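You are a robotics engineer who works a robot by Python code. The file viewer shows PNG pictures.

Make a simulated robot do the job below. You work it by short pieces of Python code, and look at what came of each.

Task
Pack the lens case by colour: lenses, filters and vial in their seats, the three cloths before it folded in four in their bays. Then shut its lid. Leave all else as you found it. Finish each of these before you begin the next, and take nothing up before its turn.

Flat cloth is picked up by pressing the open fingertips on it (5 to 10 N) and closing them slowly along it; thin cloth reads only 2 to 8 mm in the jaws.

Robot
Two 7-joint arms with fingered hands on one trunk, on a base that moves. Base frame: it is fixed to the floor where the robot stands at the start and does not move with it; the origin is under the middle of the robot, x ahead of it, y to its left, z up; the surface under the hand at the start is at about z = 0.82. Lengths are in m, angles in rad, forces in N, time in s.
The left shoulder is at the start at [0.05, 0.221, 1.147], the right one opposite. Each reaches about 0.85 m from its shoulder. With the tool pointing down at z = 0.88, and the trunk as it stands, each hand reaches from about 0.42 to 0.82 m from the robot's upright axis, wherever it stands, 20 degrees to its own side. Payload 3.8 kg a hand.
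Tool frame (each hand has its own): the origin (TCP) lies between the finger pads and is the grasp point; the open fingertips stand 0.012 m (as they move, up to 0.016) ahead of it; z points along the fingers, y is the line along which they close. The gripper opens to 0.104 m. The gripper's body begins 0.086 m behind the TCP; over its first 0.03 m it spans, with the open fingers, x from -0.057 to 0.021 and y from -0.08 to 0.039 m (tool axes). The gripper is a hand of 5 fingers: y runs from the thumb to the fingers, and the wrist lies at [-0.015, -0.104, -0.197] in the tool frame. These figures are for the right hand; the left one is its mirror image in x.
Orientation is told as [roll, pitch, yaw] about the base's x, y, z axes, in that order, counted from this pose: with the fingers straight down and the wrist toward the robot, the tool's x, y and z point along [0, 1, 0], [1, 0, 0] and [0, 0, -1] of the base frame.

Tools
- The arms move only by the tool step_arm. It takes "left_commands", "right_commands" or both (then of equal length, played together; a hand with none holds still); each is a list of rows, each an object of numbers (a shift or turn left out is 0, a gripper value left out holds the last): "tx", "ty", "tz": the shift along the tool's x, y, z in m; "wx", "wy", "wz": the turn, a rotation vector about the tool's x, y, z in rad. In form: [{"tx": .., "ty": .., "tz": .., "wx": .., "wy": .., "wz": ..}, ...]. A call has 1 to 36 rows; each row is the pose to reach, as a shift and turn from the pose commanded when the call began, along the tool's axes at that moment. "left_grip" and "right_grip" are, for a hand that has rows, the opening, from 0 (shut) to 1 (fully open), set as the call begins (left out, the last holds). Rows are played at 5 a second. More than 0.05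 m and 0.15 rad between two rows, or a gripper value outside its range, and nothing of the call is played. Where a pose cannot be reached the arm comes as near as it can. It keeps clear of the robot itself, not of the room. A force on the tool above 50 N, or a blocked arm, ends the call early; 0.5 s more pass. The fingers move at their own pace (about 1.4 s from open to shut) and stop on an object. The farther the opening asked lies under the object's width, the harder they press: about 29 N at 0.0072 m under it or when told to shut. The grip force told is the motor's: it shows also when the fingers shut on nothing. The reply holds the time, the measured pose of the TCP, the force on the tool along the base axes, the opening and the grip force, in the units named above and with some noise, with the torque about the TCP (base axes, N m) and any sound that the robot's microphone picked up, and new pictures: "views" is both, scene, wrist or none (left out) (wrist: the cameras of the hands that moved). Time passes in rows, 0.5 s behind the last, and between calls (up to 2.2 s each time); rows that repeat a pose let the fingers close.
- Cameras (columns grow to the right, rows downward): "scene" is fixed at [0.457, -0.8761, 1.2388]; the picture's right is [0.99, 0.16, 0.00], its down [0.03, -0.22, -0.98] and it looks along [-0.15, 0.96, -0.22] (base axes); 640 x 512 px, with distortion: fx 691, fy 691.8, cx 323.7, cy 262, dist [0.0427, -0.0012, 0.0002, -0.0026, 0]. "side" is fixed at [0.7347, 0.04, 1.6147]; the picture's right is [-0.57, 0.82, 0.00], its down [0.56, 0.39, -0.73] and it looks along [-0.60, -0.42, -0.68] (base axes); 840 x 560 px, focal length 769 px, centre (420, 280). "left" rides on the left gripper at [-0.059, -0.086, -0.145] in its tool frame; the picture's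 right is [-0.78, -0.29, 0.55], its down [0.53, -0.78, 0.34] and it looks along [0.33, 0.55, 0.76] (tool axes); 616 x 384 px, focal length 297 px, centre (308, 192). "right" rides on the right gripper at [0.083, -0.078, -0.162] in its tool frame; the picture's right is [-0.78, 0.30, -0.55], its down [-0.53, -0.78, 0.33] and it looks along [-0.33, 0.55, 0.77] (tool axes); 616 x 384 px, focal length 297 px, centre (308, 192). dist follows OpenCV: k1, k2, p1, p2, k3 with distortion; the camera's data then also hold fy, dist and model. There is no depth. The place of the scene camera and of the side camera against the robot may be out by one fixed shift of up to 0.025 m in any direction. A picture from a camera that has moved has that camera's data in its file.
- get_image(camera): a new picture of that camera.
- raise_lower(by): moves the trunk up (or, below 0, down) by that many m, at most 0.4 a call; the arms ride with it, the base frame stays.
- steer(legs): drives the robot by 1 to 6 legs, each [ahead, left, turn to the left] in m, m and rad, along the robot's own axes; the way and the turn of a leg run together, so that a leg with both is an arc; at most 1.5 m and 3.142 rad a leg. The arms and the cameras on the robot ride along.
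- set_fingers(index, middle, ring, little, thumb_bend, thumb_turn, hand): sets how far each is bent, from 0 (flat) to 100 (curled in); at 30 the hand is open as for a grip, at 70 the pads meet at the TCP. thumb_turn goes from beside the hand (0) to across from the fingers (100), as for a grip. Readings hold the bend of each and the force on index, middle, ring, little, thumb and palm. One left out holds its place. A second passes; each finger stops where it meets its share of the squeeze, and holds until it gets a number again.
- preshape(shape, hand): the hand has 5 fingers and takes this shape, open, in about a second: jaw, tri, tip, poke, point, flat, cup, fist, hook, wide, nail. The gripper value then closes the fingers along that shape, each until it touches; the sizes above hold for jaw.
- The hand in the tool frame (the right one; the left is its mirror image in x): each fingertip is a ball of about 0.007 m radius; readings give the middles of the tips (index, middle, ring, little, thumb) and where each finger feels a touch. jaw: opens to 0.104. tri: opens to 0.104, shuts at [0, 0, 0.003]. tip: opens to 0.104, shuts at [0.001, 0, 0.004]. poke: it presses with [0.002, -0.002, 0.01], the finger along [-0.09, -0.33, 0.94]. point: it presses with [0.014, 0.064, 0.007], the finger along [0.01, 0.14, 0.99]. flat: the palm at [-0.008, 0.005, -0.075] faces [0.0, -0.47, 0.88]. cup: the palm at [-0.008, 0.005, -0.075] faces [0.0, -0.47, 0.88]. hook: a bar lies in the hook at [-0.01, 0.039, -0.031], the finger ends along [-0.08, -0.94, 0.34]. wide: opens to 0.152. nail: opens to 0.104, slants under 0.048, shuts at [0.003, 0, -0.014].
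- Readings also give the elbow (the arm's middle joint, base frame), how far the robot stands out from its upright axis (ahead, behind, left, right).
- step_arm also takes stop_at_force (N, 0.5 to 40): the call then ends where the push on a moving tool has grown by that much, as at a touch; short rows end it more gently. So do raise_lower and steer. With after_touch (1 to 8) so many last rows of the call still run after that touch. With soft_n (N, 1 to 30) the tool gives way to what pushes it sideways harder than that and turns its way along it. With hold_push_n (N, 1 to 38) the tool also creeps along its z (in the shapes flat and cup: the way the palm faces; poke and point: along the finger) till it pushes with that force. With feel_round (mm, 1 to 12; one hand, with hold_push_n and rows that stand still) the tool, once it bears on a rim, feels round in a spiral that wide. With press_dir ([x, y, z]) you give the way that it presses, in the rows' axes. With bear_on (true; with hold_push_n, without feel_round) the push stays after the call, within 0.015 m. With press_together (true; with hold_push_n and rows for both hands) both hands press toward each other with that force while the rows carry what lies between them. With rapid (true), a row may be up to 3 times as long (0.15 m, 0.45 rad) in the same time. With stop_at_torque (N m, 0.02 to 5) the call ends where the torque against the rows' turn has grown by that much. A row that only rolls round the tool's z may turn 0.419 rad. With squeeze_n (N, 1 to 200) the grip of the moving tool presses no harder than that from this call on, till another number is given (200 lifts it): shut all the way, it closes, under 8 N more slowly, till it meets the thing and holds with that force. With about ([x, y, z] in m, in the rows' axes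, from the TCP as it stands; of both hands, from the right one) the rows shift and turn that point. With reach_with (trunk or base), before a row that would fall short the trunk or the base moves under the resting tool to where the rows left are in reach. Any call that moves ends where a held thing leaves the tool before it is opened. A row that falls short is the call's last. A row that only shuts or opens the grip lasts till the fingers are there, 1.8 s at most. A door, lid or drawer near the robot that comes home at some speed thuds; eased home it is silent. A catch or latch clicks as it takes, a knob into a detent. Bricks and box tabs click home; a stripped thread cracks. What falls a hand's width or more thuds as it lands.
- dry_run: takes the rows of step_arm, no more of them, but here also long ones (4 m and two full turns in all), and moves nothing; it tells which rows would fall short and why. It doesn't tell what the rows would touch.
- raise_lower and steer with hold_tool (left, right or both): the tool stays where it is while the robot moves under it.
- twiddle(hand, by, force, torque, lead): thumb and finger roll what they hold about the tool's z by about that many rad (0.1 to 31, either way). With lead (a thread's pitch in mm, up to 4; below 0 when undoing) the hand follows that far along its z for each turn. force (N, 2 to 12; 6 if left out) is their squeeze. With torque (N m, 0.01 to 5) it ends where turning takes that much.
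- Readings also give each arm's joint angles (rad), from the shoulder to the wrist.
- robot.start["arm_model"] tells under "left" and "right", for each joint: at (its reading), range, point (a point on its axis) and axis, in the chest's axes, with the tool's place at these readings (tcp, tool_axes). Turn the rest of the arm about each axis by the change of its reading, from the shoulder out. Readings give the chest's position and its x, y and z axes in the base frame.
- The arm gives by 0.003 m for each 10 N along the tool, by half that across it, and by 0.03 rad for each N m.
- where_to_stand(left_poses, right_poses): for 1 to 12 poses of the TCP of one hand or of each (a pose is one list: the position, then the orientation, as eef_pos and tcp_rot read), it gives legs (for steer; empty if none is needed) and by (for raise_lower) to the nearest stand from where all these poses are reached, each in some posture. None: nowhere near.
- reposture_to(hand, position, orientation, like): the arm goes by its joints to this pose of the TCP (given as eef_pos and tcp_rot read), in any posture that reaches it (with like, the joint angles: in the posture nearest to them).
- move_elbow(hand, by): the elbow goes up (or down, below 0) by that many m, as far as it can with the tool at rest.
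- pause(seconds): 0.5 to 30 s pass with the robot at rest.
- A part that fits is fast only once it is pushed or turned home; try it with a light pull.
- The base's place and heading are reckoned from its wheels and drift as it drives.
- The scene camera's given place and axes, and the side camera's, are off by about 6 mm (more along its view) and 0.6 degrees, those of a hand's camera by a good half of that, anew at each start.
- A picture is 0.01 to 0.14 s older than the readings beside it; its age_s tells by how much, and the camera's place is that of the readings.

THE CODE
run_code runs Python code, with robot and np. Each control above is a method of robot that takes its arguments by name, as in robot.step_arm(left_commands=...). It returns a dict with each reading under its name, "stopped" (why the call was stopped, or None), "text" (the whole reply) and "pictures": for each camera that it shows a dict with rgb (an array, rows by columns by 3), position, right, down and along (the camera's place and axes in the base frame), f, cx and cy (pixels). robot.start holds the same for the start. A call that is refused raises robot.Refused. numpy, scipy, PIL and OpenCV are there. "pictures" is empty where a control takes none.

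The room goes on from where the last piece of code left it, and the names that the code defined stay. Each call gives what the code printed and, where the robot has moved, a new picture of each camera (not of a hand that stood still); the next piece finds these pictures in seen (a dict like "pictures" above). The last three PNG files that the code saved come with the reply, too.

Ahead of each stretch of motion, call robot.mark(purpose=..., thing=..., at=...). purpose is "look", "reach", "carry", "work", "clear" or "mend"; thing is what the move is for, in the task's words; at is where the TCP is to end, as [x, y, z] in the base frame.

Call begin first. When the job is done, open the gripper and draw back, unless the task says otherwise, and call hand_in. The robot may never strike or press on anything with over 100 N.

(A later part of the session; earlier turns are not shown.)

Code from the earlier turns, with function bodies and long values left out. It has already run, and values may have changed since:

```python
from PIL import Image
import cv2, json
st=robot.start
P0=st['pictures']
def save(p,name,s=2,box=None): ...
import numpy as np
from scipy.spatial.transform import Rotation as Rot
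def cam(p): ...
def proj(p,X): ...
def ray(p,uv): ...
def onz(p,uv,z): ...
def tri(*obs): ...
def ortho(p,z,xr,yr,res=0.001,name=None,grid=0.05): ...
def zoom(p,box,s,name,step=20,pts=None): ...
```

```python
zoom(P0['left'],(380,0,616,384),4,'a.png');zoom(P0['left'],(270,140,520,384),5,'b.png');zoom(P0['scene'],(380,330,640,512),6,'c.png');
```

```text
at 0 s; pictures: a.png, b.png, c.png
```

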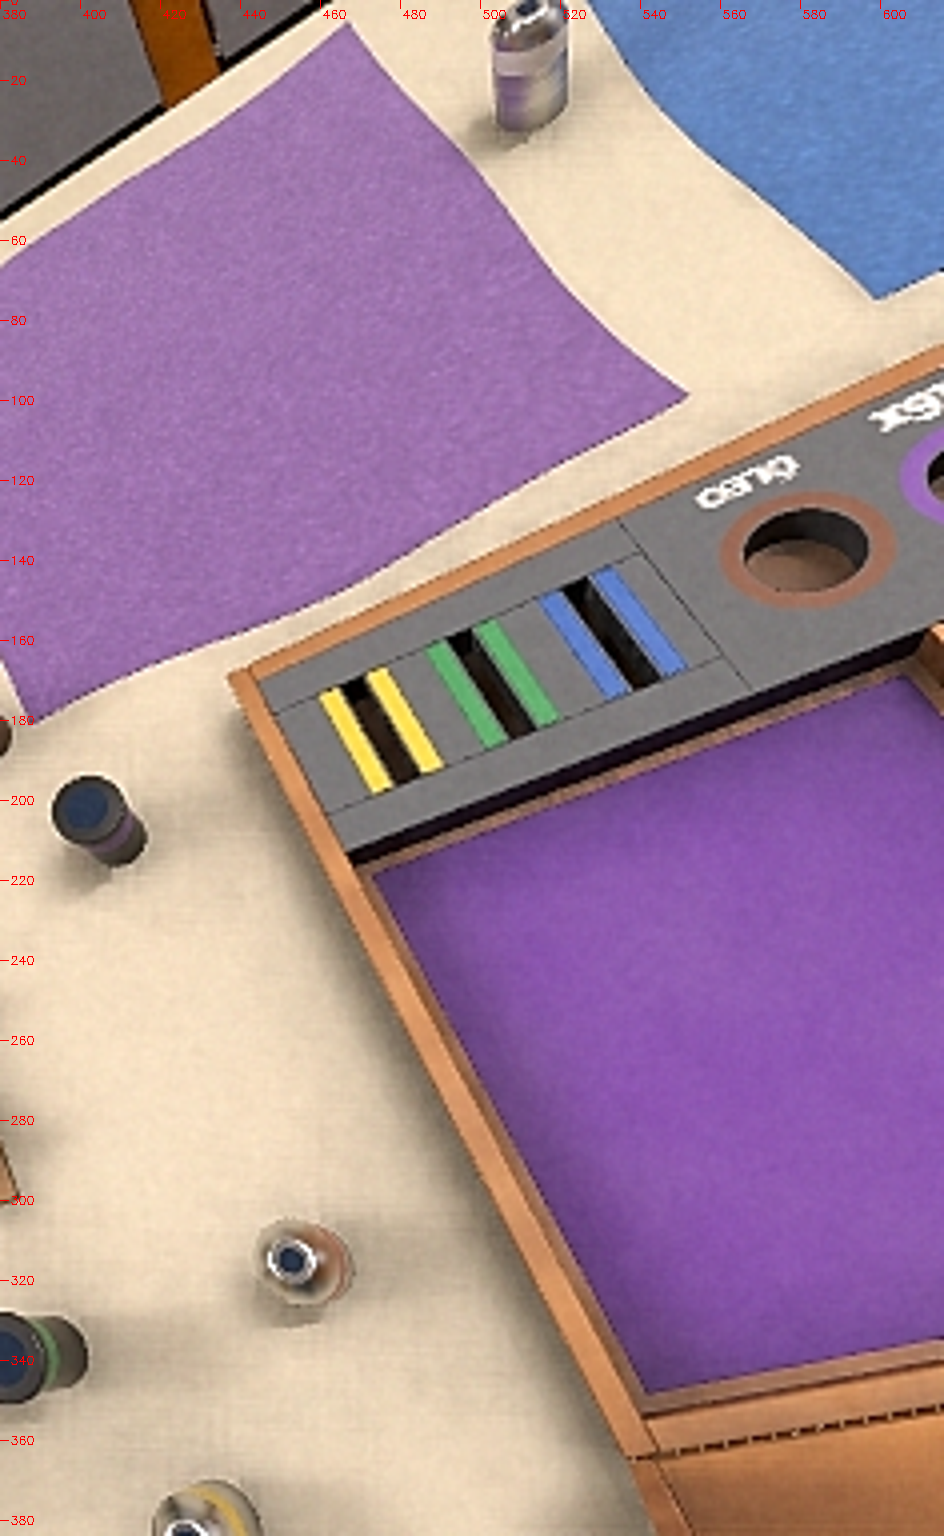

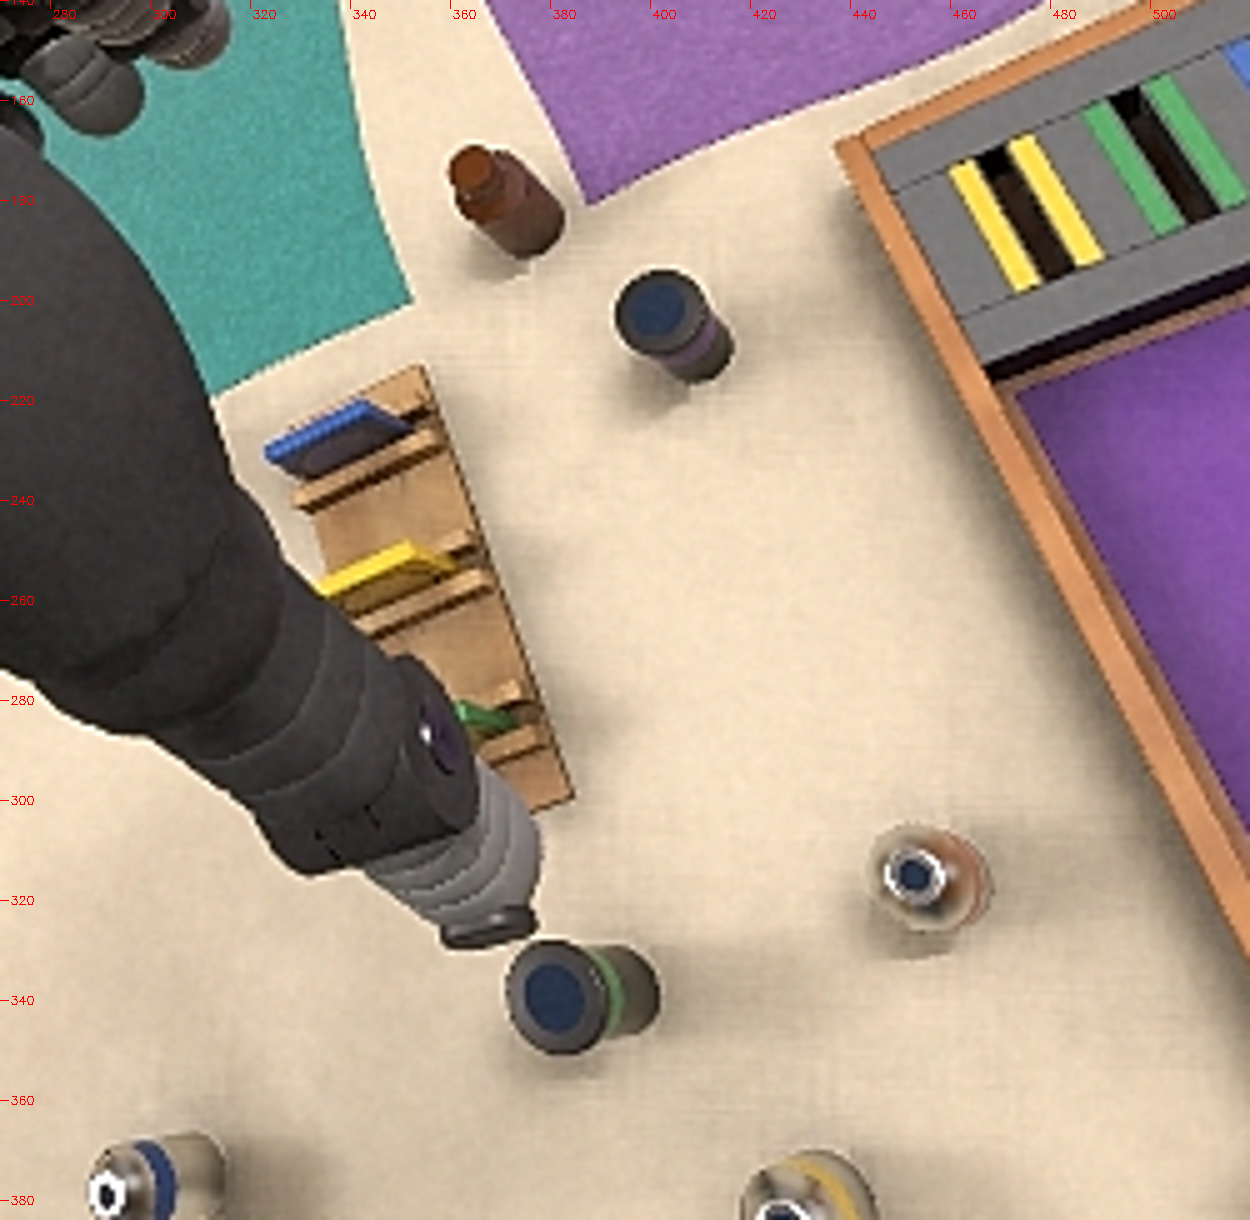

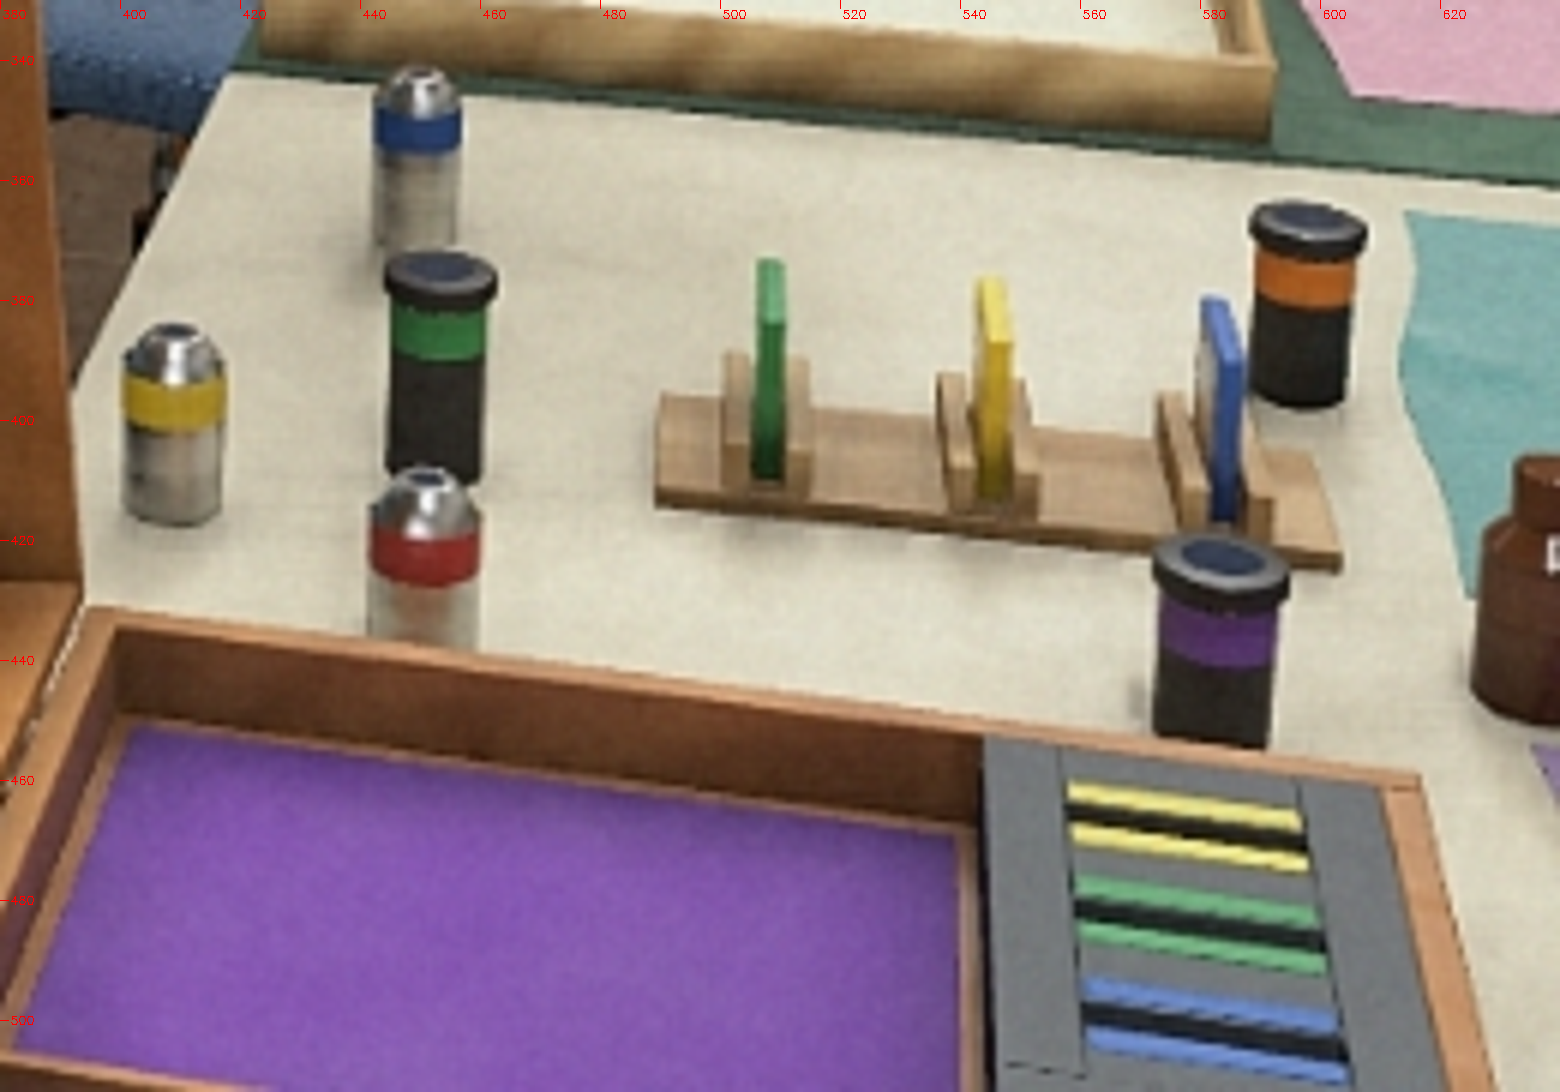

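```python
from scipy.optimize import least_squares
OB={
'left':{'FL':(437,169.4),'yo_f':(459.8,173.4),'yo_n':(473.2,198.8),'yi_f':(476.2,166.8),'yi_n':(491,191.8),'b_f':(532,141.3),'b_n':(551.8,167.3),'pf_fl':(473,218.8),'pf_bl':(541.8,348.3),'s_brown':(581.8,137.5),'cp_nr':(552.5,98.8),'cp_fr':(466.8,5.5),'cp_nl':(387.6,180.8),'cb_nl':(599.3,74.8),'purple':(401.8,201.8),'green':(381,339.4),'red':(452.8,315.2),'blue':(291.4,379),'yellow':(426.4,384.8),'white':(513,2),'rk_nr':(384.6,299),'rk_fr':(354.4,213),'fb_l':(323.4,231.4),'fb_r':(342.4,221),'fy_r':(351.6,249.2),'ct_nr':(352.6,200.2),'BL':(536.3,364.3)},
'scene':{'FL':(616.7,459.2),'yo_f':(596.7,464.8),'yo_n':(557.8,460.2),'yi_f':(598,475.3),'yi_n':(558.7,470.2),'b_f':(604.3,510.7),'b_n':(561.2,504.7),'pf_fl':(539.2,469.5),'pf_bl':(402.5,451),'cp_nl':(635.3,454),'purple':(583.7,423.3),'green':(453.5,374.7),'red':(451.2,409.7),'blue':(450,342),'yellow':(409.3,385.2),'rk_nr':(489.2,411.2),'rk_fr':(603.7,422.2),'fb_l':(582.3,379.7),'fb_r':(584.8,389.5),'fy_r':(546.3,386.5),'ct_nr':(624.7,429.7),'BL':(395,430.8),'lid_ri':(170,388),'lid_ro':(96.4,386.8),'h_r':(270.4,287.2),'h_l':(306,263.2)},
'side':{'lid_ri':(183.6,198.8),'lid_ro':(214.8,186),'h_r':(323.6,274.8),'h_l':(389.2,318.4),'FR':(26,489.6),'s_red':(75.6,481.6),'s_yellow':(96,505.2),'s_blue':(117.6,529.2),'tf_fr':(101.6,458.8),'cb_nr':(19.6,533.2),'d1_f':(170,534.4)},
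'right':{'FL':(91,57),'FR':(310.5,232.5),'yo_f':(93,73),'yo_n':(71.8,85.5),'yi_f':(104.3,82.5),'yi_n':(84.5,95.3),'b_f':(141.5,111.8),'b_n':(124.3,125.3),'pf_fl':(54.8,94.3),'s_brown':(154,134.3),'s_blue':(254.8,211.8),'s_yellow':(272.5,225.5),'s_red':(289.5,238.5),'cp_nr':(186.8,122),'cp_fr':(250.3,64.3),'cp_nl':(65.2,27.6),'cb_nl':(210.5,140.5),'cb_nr':(300.5,217.8),'white':(243.8,78.8),'purple':(35.6,30.8),'tf_fr':(285.3,262.8),'d1_f':(224.3,211.5)}}
def adj(p,d):
    q=dict(p); c,R=cam(p); R2=R@Rot.from_rotvec(d[3:]).as_matrix().T
    q['position']=c+d[:3]; q['right'],q['down'],q['along']=R2; return q
names=sorted({n for o in OB.values() for n in o}); cams=list(OB)
X0=np.array([tri(*[(P0[c],OB[c][n]) for c in cams if n in OB[c]])[0] for n in names])
def res(v):
    D=v[:24].reshape(4,6); sh=v[24:27]; X=v[27:].reshape(-1,3); r=[]
    for i,c in enumerate(cams):
        d=D[i].copy()
        if c in('scene','side'): d[:3]+=sh; r+=list(D[i][:3]/0.005)+list(D[i][3:]/0.008)
        else: r+=list(D[i][:3]/0.003)+list(D[i][3:]/0.005)
        q=adj(P0[c],d); ns=list(OB[c])
        r+=list(((proj(q,X[[names.index(n) for n in ns]])-np.array([OB[c][n] for n in ns]))/0.5).ravel())
    r+=list(sh/0.015)
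    g=lambda n:X[names.index(n)]
    for grp in (['cp_nr','cp_fr','cp_nl','cb_nl','cb_nr','ct_nr'],['FL','FR','BL'],['yo_f','yo_n','yi_f','yi_n','b_f','b_n','s_brown','s_red','s_yellow','s_blue'],['pf_fl','pf_bl','tf_fr']):
        z=np.array([g(n)[2] for n in grp]); r+=list((z-z.mean())/0.0005)
    return np.array(r)
s=least_squares(res,np.r_[np.zeros(27),X0.ravel()],loss='soft_l1')
v=s.x; D=v[:24].reshape(4,6).copy(); sh=v[24:27]
print(np.round(D,4),sh,np.sqrt(np.mean(s.fun**2)))
ADJ={}
for i,c in enumerate(cams):
    d=D[i].copy()
    if c in('scene','side'): d[:3]+=sh
    ADJ[c]=d
Q0={c:adj(P0[c],ADJ[c]) for c in cams}
W={n:x for n,x in zip(names,v[27:].reshape(-1,3))}
for n in names: print(n,np.round(W[n],4))
```

```text
[[-0.0014 -0.0003  0.0031  0.0003 -0.0006  0.0051]
 [-0.0025  0.0003 -0.0022  0.0026  0.0075 -0.0013]
 [ 0.0013  0.0008  0.0022 -0.0033 -0.0001  0.005 ]
 [ 0.0019 -0.0001 -0.0032 -0.0025 -0.0013 -0.008 ]] [-0.01122097  0.01224218  0.00039542] 0.4776015591141082
BL [ 0.4056 -0.0624  0.8429]
FL [ 0.6584 -0.0959  0.843 ]
FR [ 0.5934 -0.5945  0.8427]
b_f [ 0.6203 -0.2074  0.8445]
b_n [ 0.5801 -0.2025  0.8442]
blue [0.4793 0.2337 0.8606]
cb_nl [ 0.6681 -0.3268  0.814 ]
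cb_nr [ 0.6267 -0.5744  0.814 ]
cp_fr [ 0.9228 -0.3018  0.814 ]
cp_nl [ 0.7005 -0.0226  0.8142]
cp_nr [ 0.6733 -0.2716  0.8142]
ct_nr [0.7056 0.0471 0.8138]
d1_f [ 0.5364 -0.4162  0.8427]
fb_l [0.6599 0.1037 0.8582]
fb_r [0.6561 0.0654 0.8597]
fy_r [0.607  0.0701 0.859 ]
green [0.4806 0.0791 0.8652]
h_l [ 0.332  -0.2614  1.0996]
h_r [ 0.3204 -0.3513  1.0998]
lid_ri [ 0.3175 -0.5572  1.1019]
lid_ro [ 0.2762 -0.5518  1.098 ]
pf_bl [ 0.4156 -0.076   0.8237]
pf_fl [ 0.5747 -0.0969  0.8237]
purple [ 0.6358 -0.0288  0.8537]
red [ 0.4754 -0.0135  0.8536]
rk_fr [0.6798 0.053  0.8191]
rk_nr [0.5312 0.067  0.8186]
s_blue [ 0.5659 -0.4669  0.8445]
s_brown [ 0.5945 -0.2463  0.8445]
s_red [ 0.5548 -0.5548  0.8445]
s_yellow [ 0.5606 -0.5107  0.8444]
tf_fr [ 0.5125 -0.5723  0.8239]
white [ 0.8134 -0.3128  0.8678]
yellow [0.4201 0.0514 0.8572]
yi_f [ 0.6292 -0.1381  0.8445]
yi_n [ 0.5892 -0.133   0.8443]
yo_f [ 0.6327 -0.1166  0.8448]
yo_n [ 0.5921 -0.111   0.8444]
at 0 s; pictures: none, as the robot has not moved
```

```python
a=ortho(Q0['side'],0.0,(-1.5,2.5),(-3.0,0.5),0.005,None,0.5)
b=ortho(Q0['side'],0.813,(-1.5,2.5),(-3.0,0.5),0.005,None,0.5)
Image.fromarray(np.hstack([a,b])).save('a.png')
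a=ortho(Q0['right'],0.9,(0,3),(-2.5,1.5),0.005,None,0.5)
b=ortho(Q0['left'],0.9,(0,3),(-2.5,1.5),0.005,None,0.5)
Image.fromarray(np.hstack([a,b])).save('b.png')
a=ortho(Q0['scene'],0.0,(-1.5,2.5),(-0.5,4),0.006,None,0.5)
b=ortho(Q0['scene'],0.813,(-1.5,2.5),(-0.5,4),0.006,None,0.5)
Image.fromarray(np.hstack([a,b])).save('c.png')
```

```text
at 0 s; pictures: a.png, b.png, c.png
```

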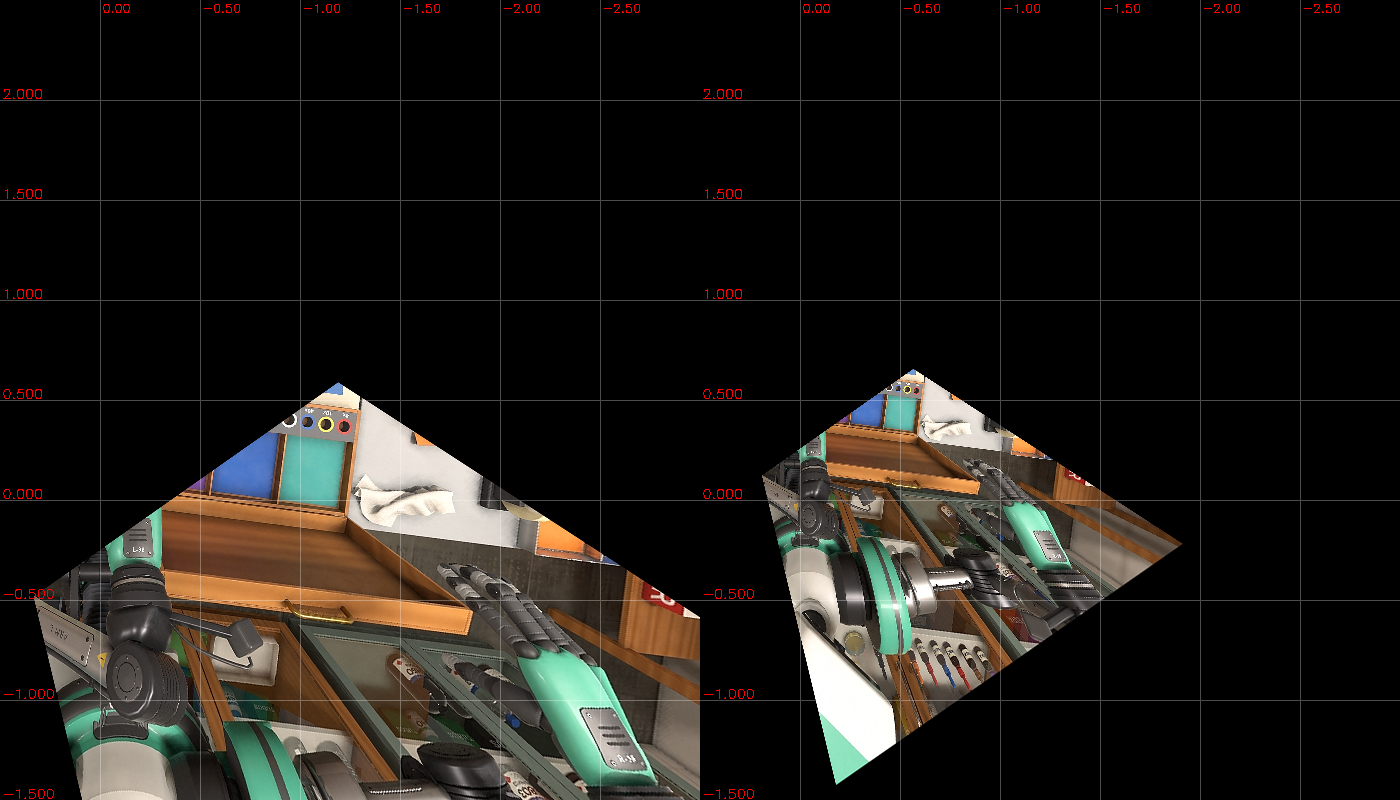

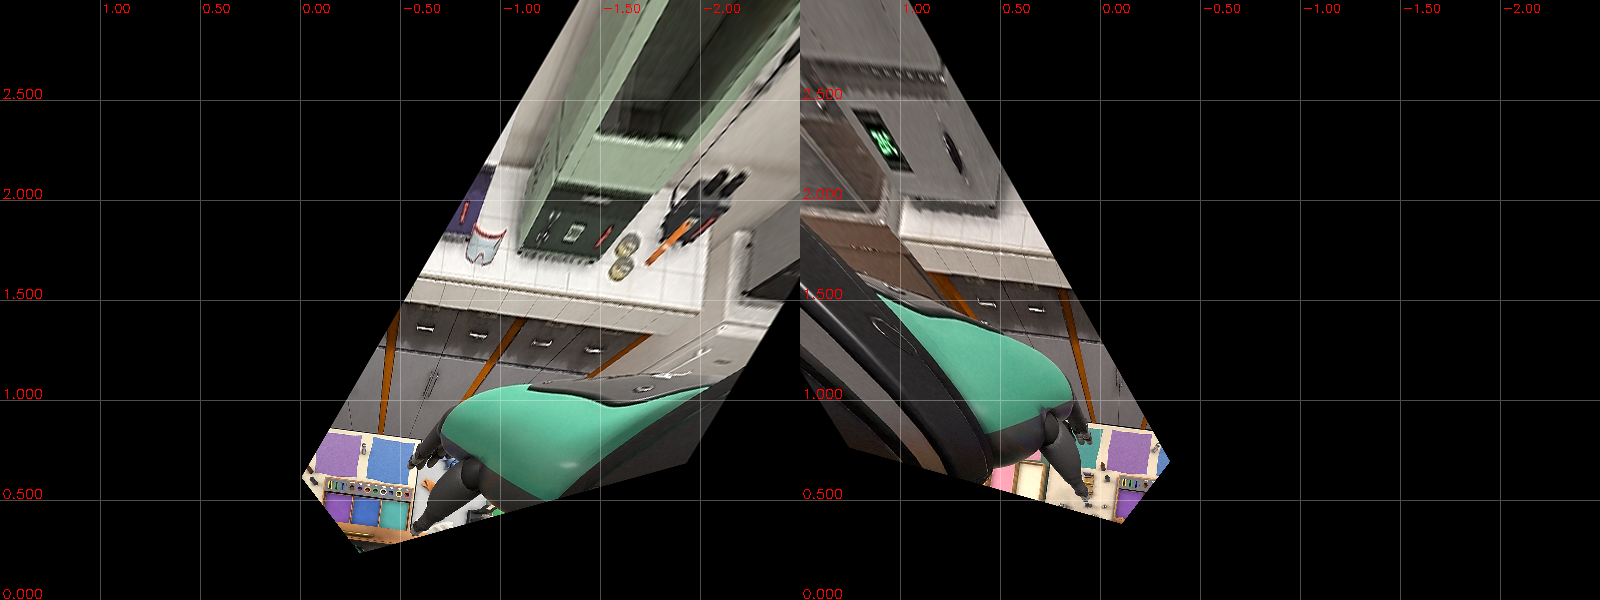

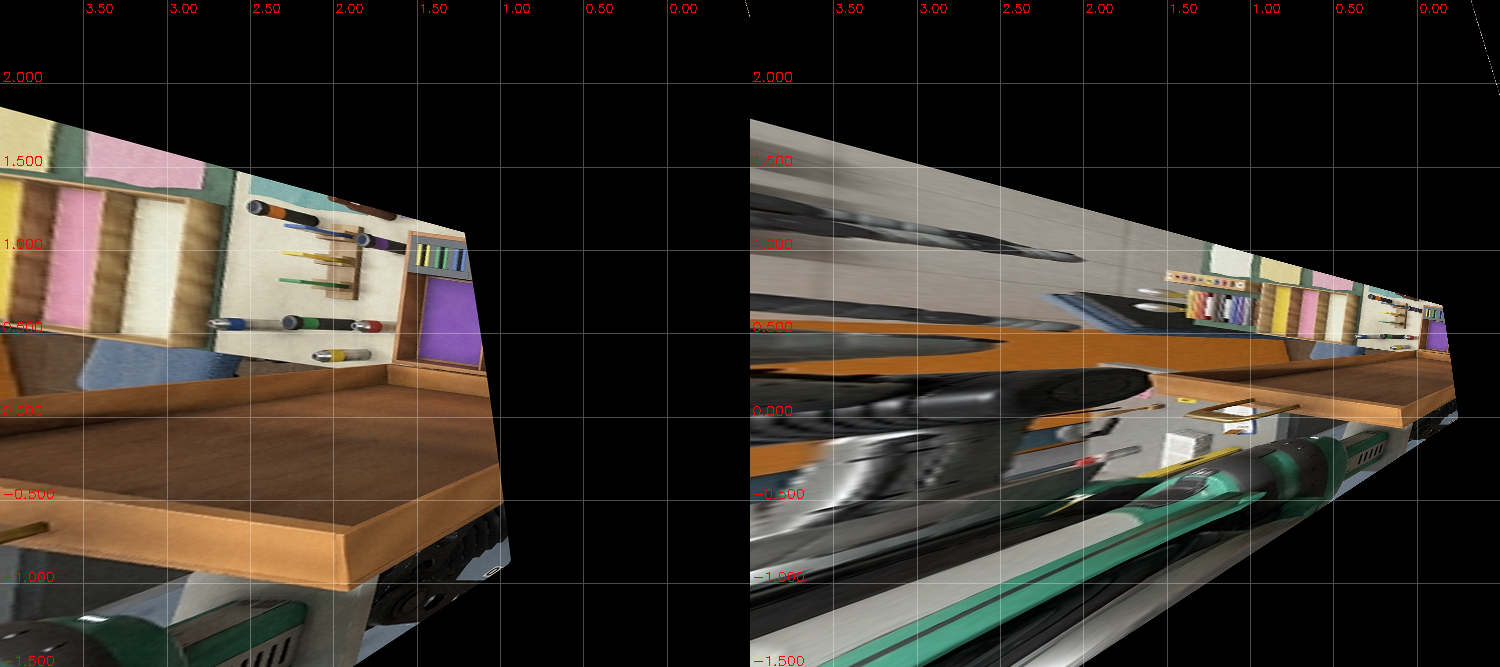

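```python
AM=st['arm_model']
R0=np.array([[0,1,0],[1,0,0],[0,0,-1.]]).T
def rpy2R(r): return Rot.from_euler('xyz',r).as_matrix()@R0
def R2rpy(R): return Rot.from_matrix(R@R0.T).as_euler('xyz')
def rotm(a,t):
    K=np.array([[0,-a[2],a[1]],[a[2],0,-a[0]],[-a[1],a[0],0]]); return np.eye(3)+np.sin(t)*K+(1-np.cos(t))*K@K
AMn={h:{k:np.array(v,float) for k,v in AM[h].items()} for h in AM}
for h in AMn:
    AMn[h]['axis']/=np.linalg.norm(AMn[h]['axis'],axis=1)[:,None]
    u,_,vt=np.linalg.svd(AMn[h]['tool_axes'].T); AMn[h]['Rt']=u@vt
def chest(r): 
    u,_,vt=np.linalg.svd(np.array(r['chest axes']).T); return np.array(r['chest position']),u@vt
def fk(h,q,ch):
    m=AMn[h]; R=ch[1].copy(); t=ch[0].copy(); pts=[];axs=[]
    for i in range(7):
        p=m['point'][i];a=m['axis'][i]
        pts.append(R@p+t);axs.append(R@a)
        Ri=rotm(a,q[i]-m['at'][i]); t=t+R@(p-Ri@p); R=R@Ri
    return R@m['tcp']+t,R@m['Rt'],np.array(pts),np.array(axs)
for h in('left','right'):
    p,R,pts,axs=fk(h,st[h+'_joint angles'],chest(st)); print(h,p,R2rpy(R)); print(np.round(pts,3)); print(np.round((pts-p)@R,3)[4:],np.round(axs@R,3)[4:])
print(np.round(fk('right',np.zeros(7),(np.zeros(3),np.eye(3)))[2],3),np.round(fk('right',np.zeros(7),(np.zeros(3),np.eye(3)))[3],3))
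allp=np.vstack([np.vstack([fk(h,st[h+'_joint angles'],chest(st))[2],fk(h,st[h+'_joint angles'],chest(st))[0],P0[h]['position']]) for h in('left','right')])
zoom(Q0['side'],(0,0,840,560),1.8,'a.png',50,proj(Q0['side'],allp));zoom(Q0['scene'],(0,0,640,512),2,'b.png',50,proj(Q0['scene'],allp));
```

```text
left [ 0.53195987 -0.01405331  1.12469456] [-0.00447883  0.00379614 -0.00720157]
[[0.05  0.152 1.147]
 [0.05  0.221 1.147]
 [0.135 0.232 1.13 ]
 [0.341 0.238 1.109]
 [0.389 0.164 1.174]
 [0.428 0.003 1.322]
 [0.461 0.002 1.278]]
[[ 0.177 -0.145 -0.05 ]
 [ 0.015 -0.105 -0.197]
 [ 0.015 -0.071 -0.153]] [[ 0.728 -0.181  0.662]
 [-0.598 -0.64   0.482]
 [ 0.    -0.602 -0.799]]
right [ 0.3870259  -0.42085519  1.19368081] [0.00854233 0.00344595 0.00436182]
[[ 0.05  -0.152  1.147]
 [ 0.05  -0.221  1.147]
 [ 0.054 -0.308  1.139]
 [ 0.08  -0.513  1.143]
 [ 0.151 -0.508  1.226]
 [ 0.283 -0.438  1.391]
 [ 0.316 -0.437  1.347]]
[[-0.086 -0.237 -0.032]
 [-0.015 -0.105 -0.197]
 [-0.015 -0.071 -0.153]] [[ 0.318  0.594 -0.739]
 [-0.945  0.261 -0.197]
 [-0.     0.602  0.799]]
[[ 0.04  -0.152  0.   ]
 [ 0.04  -0.221  0.   ]
 [ 0.04  -0.221 -0.087]
 [ 0.069 -0.221 -0.292]
 [ 0.04  -0.221 -0.397]
 [ 0.04  -0.221 -0.62 ]
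 [ 0.04  -0.221 -0.675]] [[ 0. -1.  0.]
 [-1.  0. -0.]
 [ 0. -0. -1.]
 [-0. -1.  0.]
 [ 0. -0. -1.]
 [-0. -1. -0.]
 [ 0.  0. -1.]]
at 0 s; pictures: a.png, b.png
```

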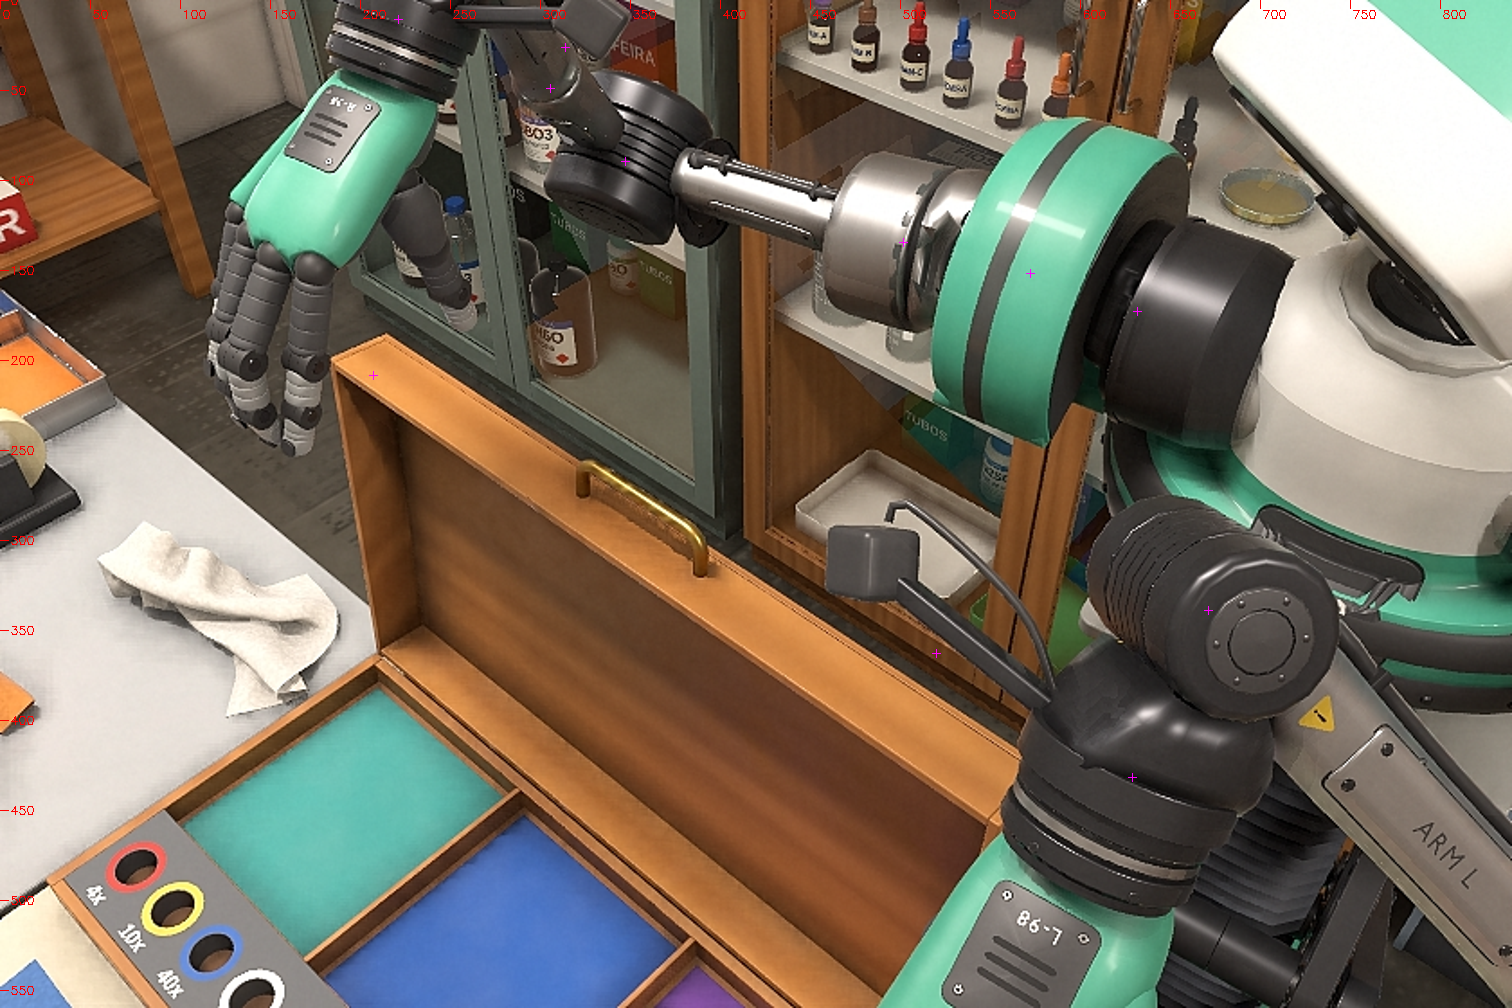

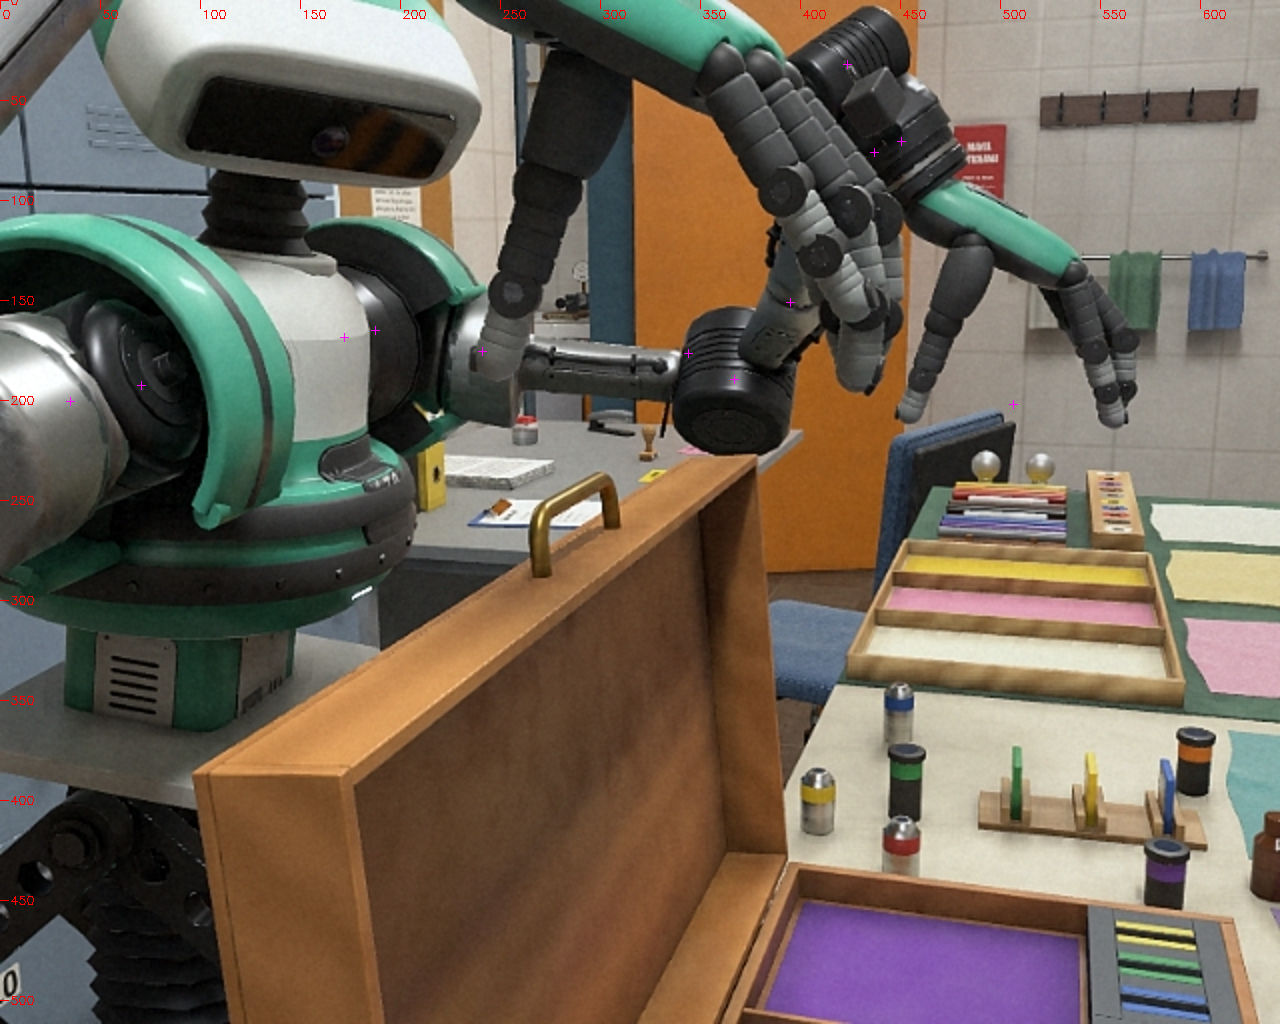

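```python
zoom(P0['right'],(0,270,160,384),7,'a.png')
for z in (0.0,0.15,0.3,0.9,1.0): print(z,[np.round(onz(Q0['right'],uv,z),3) for uv in [(14,360),(35,372),(10,336),(0,338)]])
print('camL',tri((Q0['side'],(484,311)),(Q0['scene'],(436,52.5))))
Rl=rpy2R(st['left_tcp_rot']); print((tri((Q0['side'],(484,311)),(Q0['scene'],(436,52.5)))[0]-st['left_eef_pos'])@Rl)
for pose in ([0.85,-0.48,0.82,0,0,0],[0.9,-0.15,0.82,0,0,0],[0.555,-0.555,0.87,0,0,0],[1.2,-0.22,0.82,0,0,0],[1.2,-0.22,0.6,0,0,0]):
    print(pose,robot.where_to_stand(right_poses=[pose])['text'])
print(robot.where_to_stand(right_poses=[[0.93,0.03,0.82,0,0,0]],left_poses=[[0.95,0.23,0.82,0,0,0]])['text'])
for z in (0.92,0.87,0.9): print(z,[np.round(onz(Q0['scene'],uv,z),3) for uv in [(190,328),(42,319),(100,403),(0,385),(0,345)]])
zoom(P0['scene'],(0,280,260,512),5,'b.png');
```

```text
0.0 [array([ 0.144, -0.201,  0.   ]), array([ 0.131, -0.269,  0.   ]), array([ 0.196, -0.151,  0.   ]), array([ 0.184, -0.133,  0.   ])]
0.15 [array([ 0.163, -0.216,  0.15 ]), array([ 0.151, -0.277,  0.15 ]), array([ 0.209, -0.172,  0.15 ]), array([ 0.198, -0.156,  0.15 ])]
0.3 [array([ 0.181, -0.232,  0.3  ]), array([ 0.172, -0.285,  0.3  ]), array([ 0.222, -0.193,  0.3  ]), array([ 0.212, -0.179,  0.3  ])]
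0.9 [array([ 0.256, -0.293,  0.9  ]), array([ 0.252, -0.316,  0.9  ]), array([ 0.273, -0.277,  0.9  ]), array([ 0.269, -0.27 ,  0.9  ])]
1.0 [array([ 0.268, -0.304,  1.   ]), array([ 0.265, -0.322,  1.   ]), array([ 0.282, -0.291,  1.   ]), array([ 0.279, -0.286,  1.   ])]
camL (array([ 0.44258478, -0.10150109,  1.29241207]), [0.0012583891595693, 0.0012583891595696207])
[-0.08839569 -0.08933856 -0.16718149]
[0.85, -0.48, 0.82, 0, 0, 0] legs: [[0.075, -0.225, 0.0], [0.0, 0.0, 0.524]]
by: -0.1
[0.9, -0.15, 0.82, 0, 0, 0] legs: [[0.15, 0.075, 0.0], [0.0, 0.0, 0.262]]
by: -0.1
[0.555, -0.555, 0.87, 0, 0, 0] legs: [[0.075, 0.0, 0.0]]
by: 0.0
[1.2, -0.22, 0.82, 0, 0, 0] legs: [[1.2, 0.0, 0.0], [0.0, 0.0, 0.262]]
by: 0.0
[1.2, -0.22, 0.6, 0, 0, 0] legs: [[1.2, 0.0, 0.0]]
by: 0.0
legs: [[1.125, -0.075, 0.0]]
by: -0.1
0.92 [array([0.095, 0.073, 0.92 ]), array([-0.147,  0.088,  0.92 ]), array([ 0.087, -0.195,  0.92 ]), array([-0.053, -0.161,  0.92 ]), array([-0.138, -0.031,  0.92 ])]
0.87 [array([0.04 , 0.221, 0.87 ]), array([-0.24 ,  0.238,  0.87 ]), array([ 0.031, -0.089,  0.87 ]), array([-0.131, -0.05 ,  0.87 ]), array([-0.23,  0.1 ,  0.87])]
0.9 [array([0.073, 0.132, 0.9  ]), array([-0.184,  0.148,  0.9  ]), array([ 0.065, -0.153,  0.9  ]), array([-0.084, -0.117,  0.9  ]), array([-0.175,  0.022,  0.9  ])]
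at 0 s; pictures: scene, side, a.png, b.png
```

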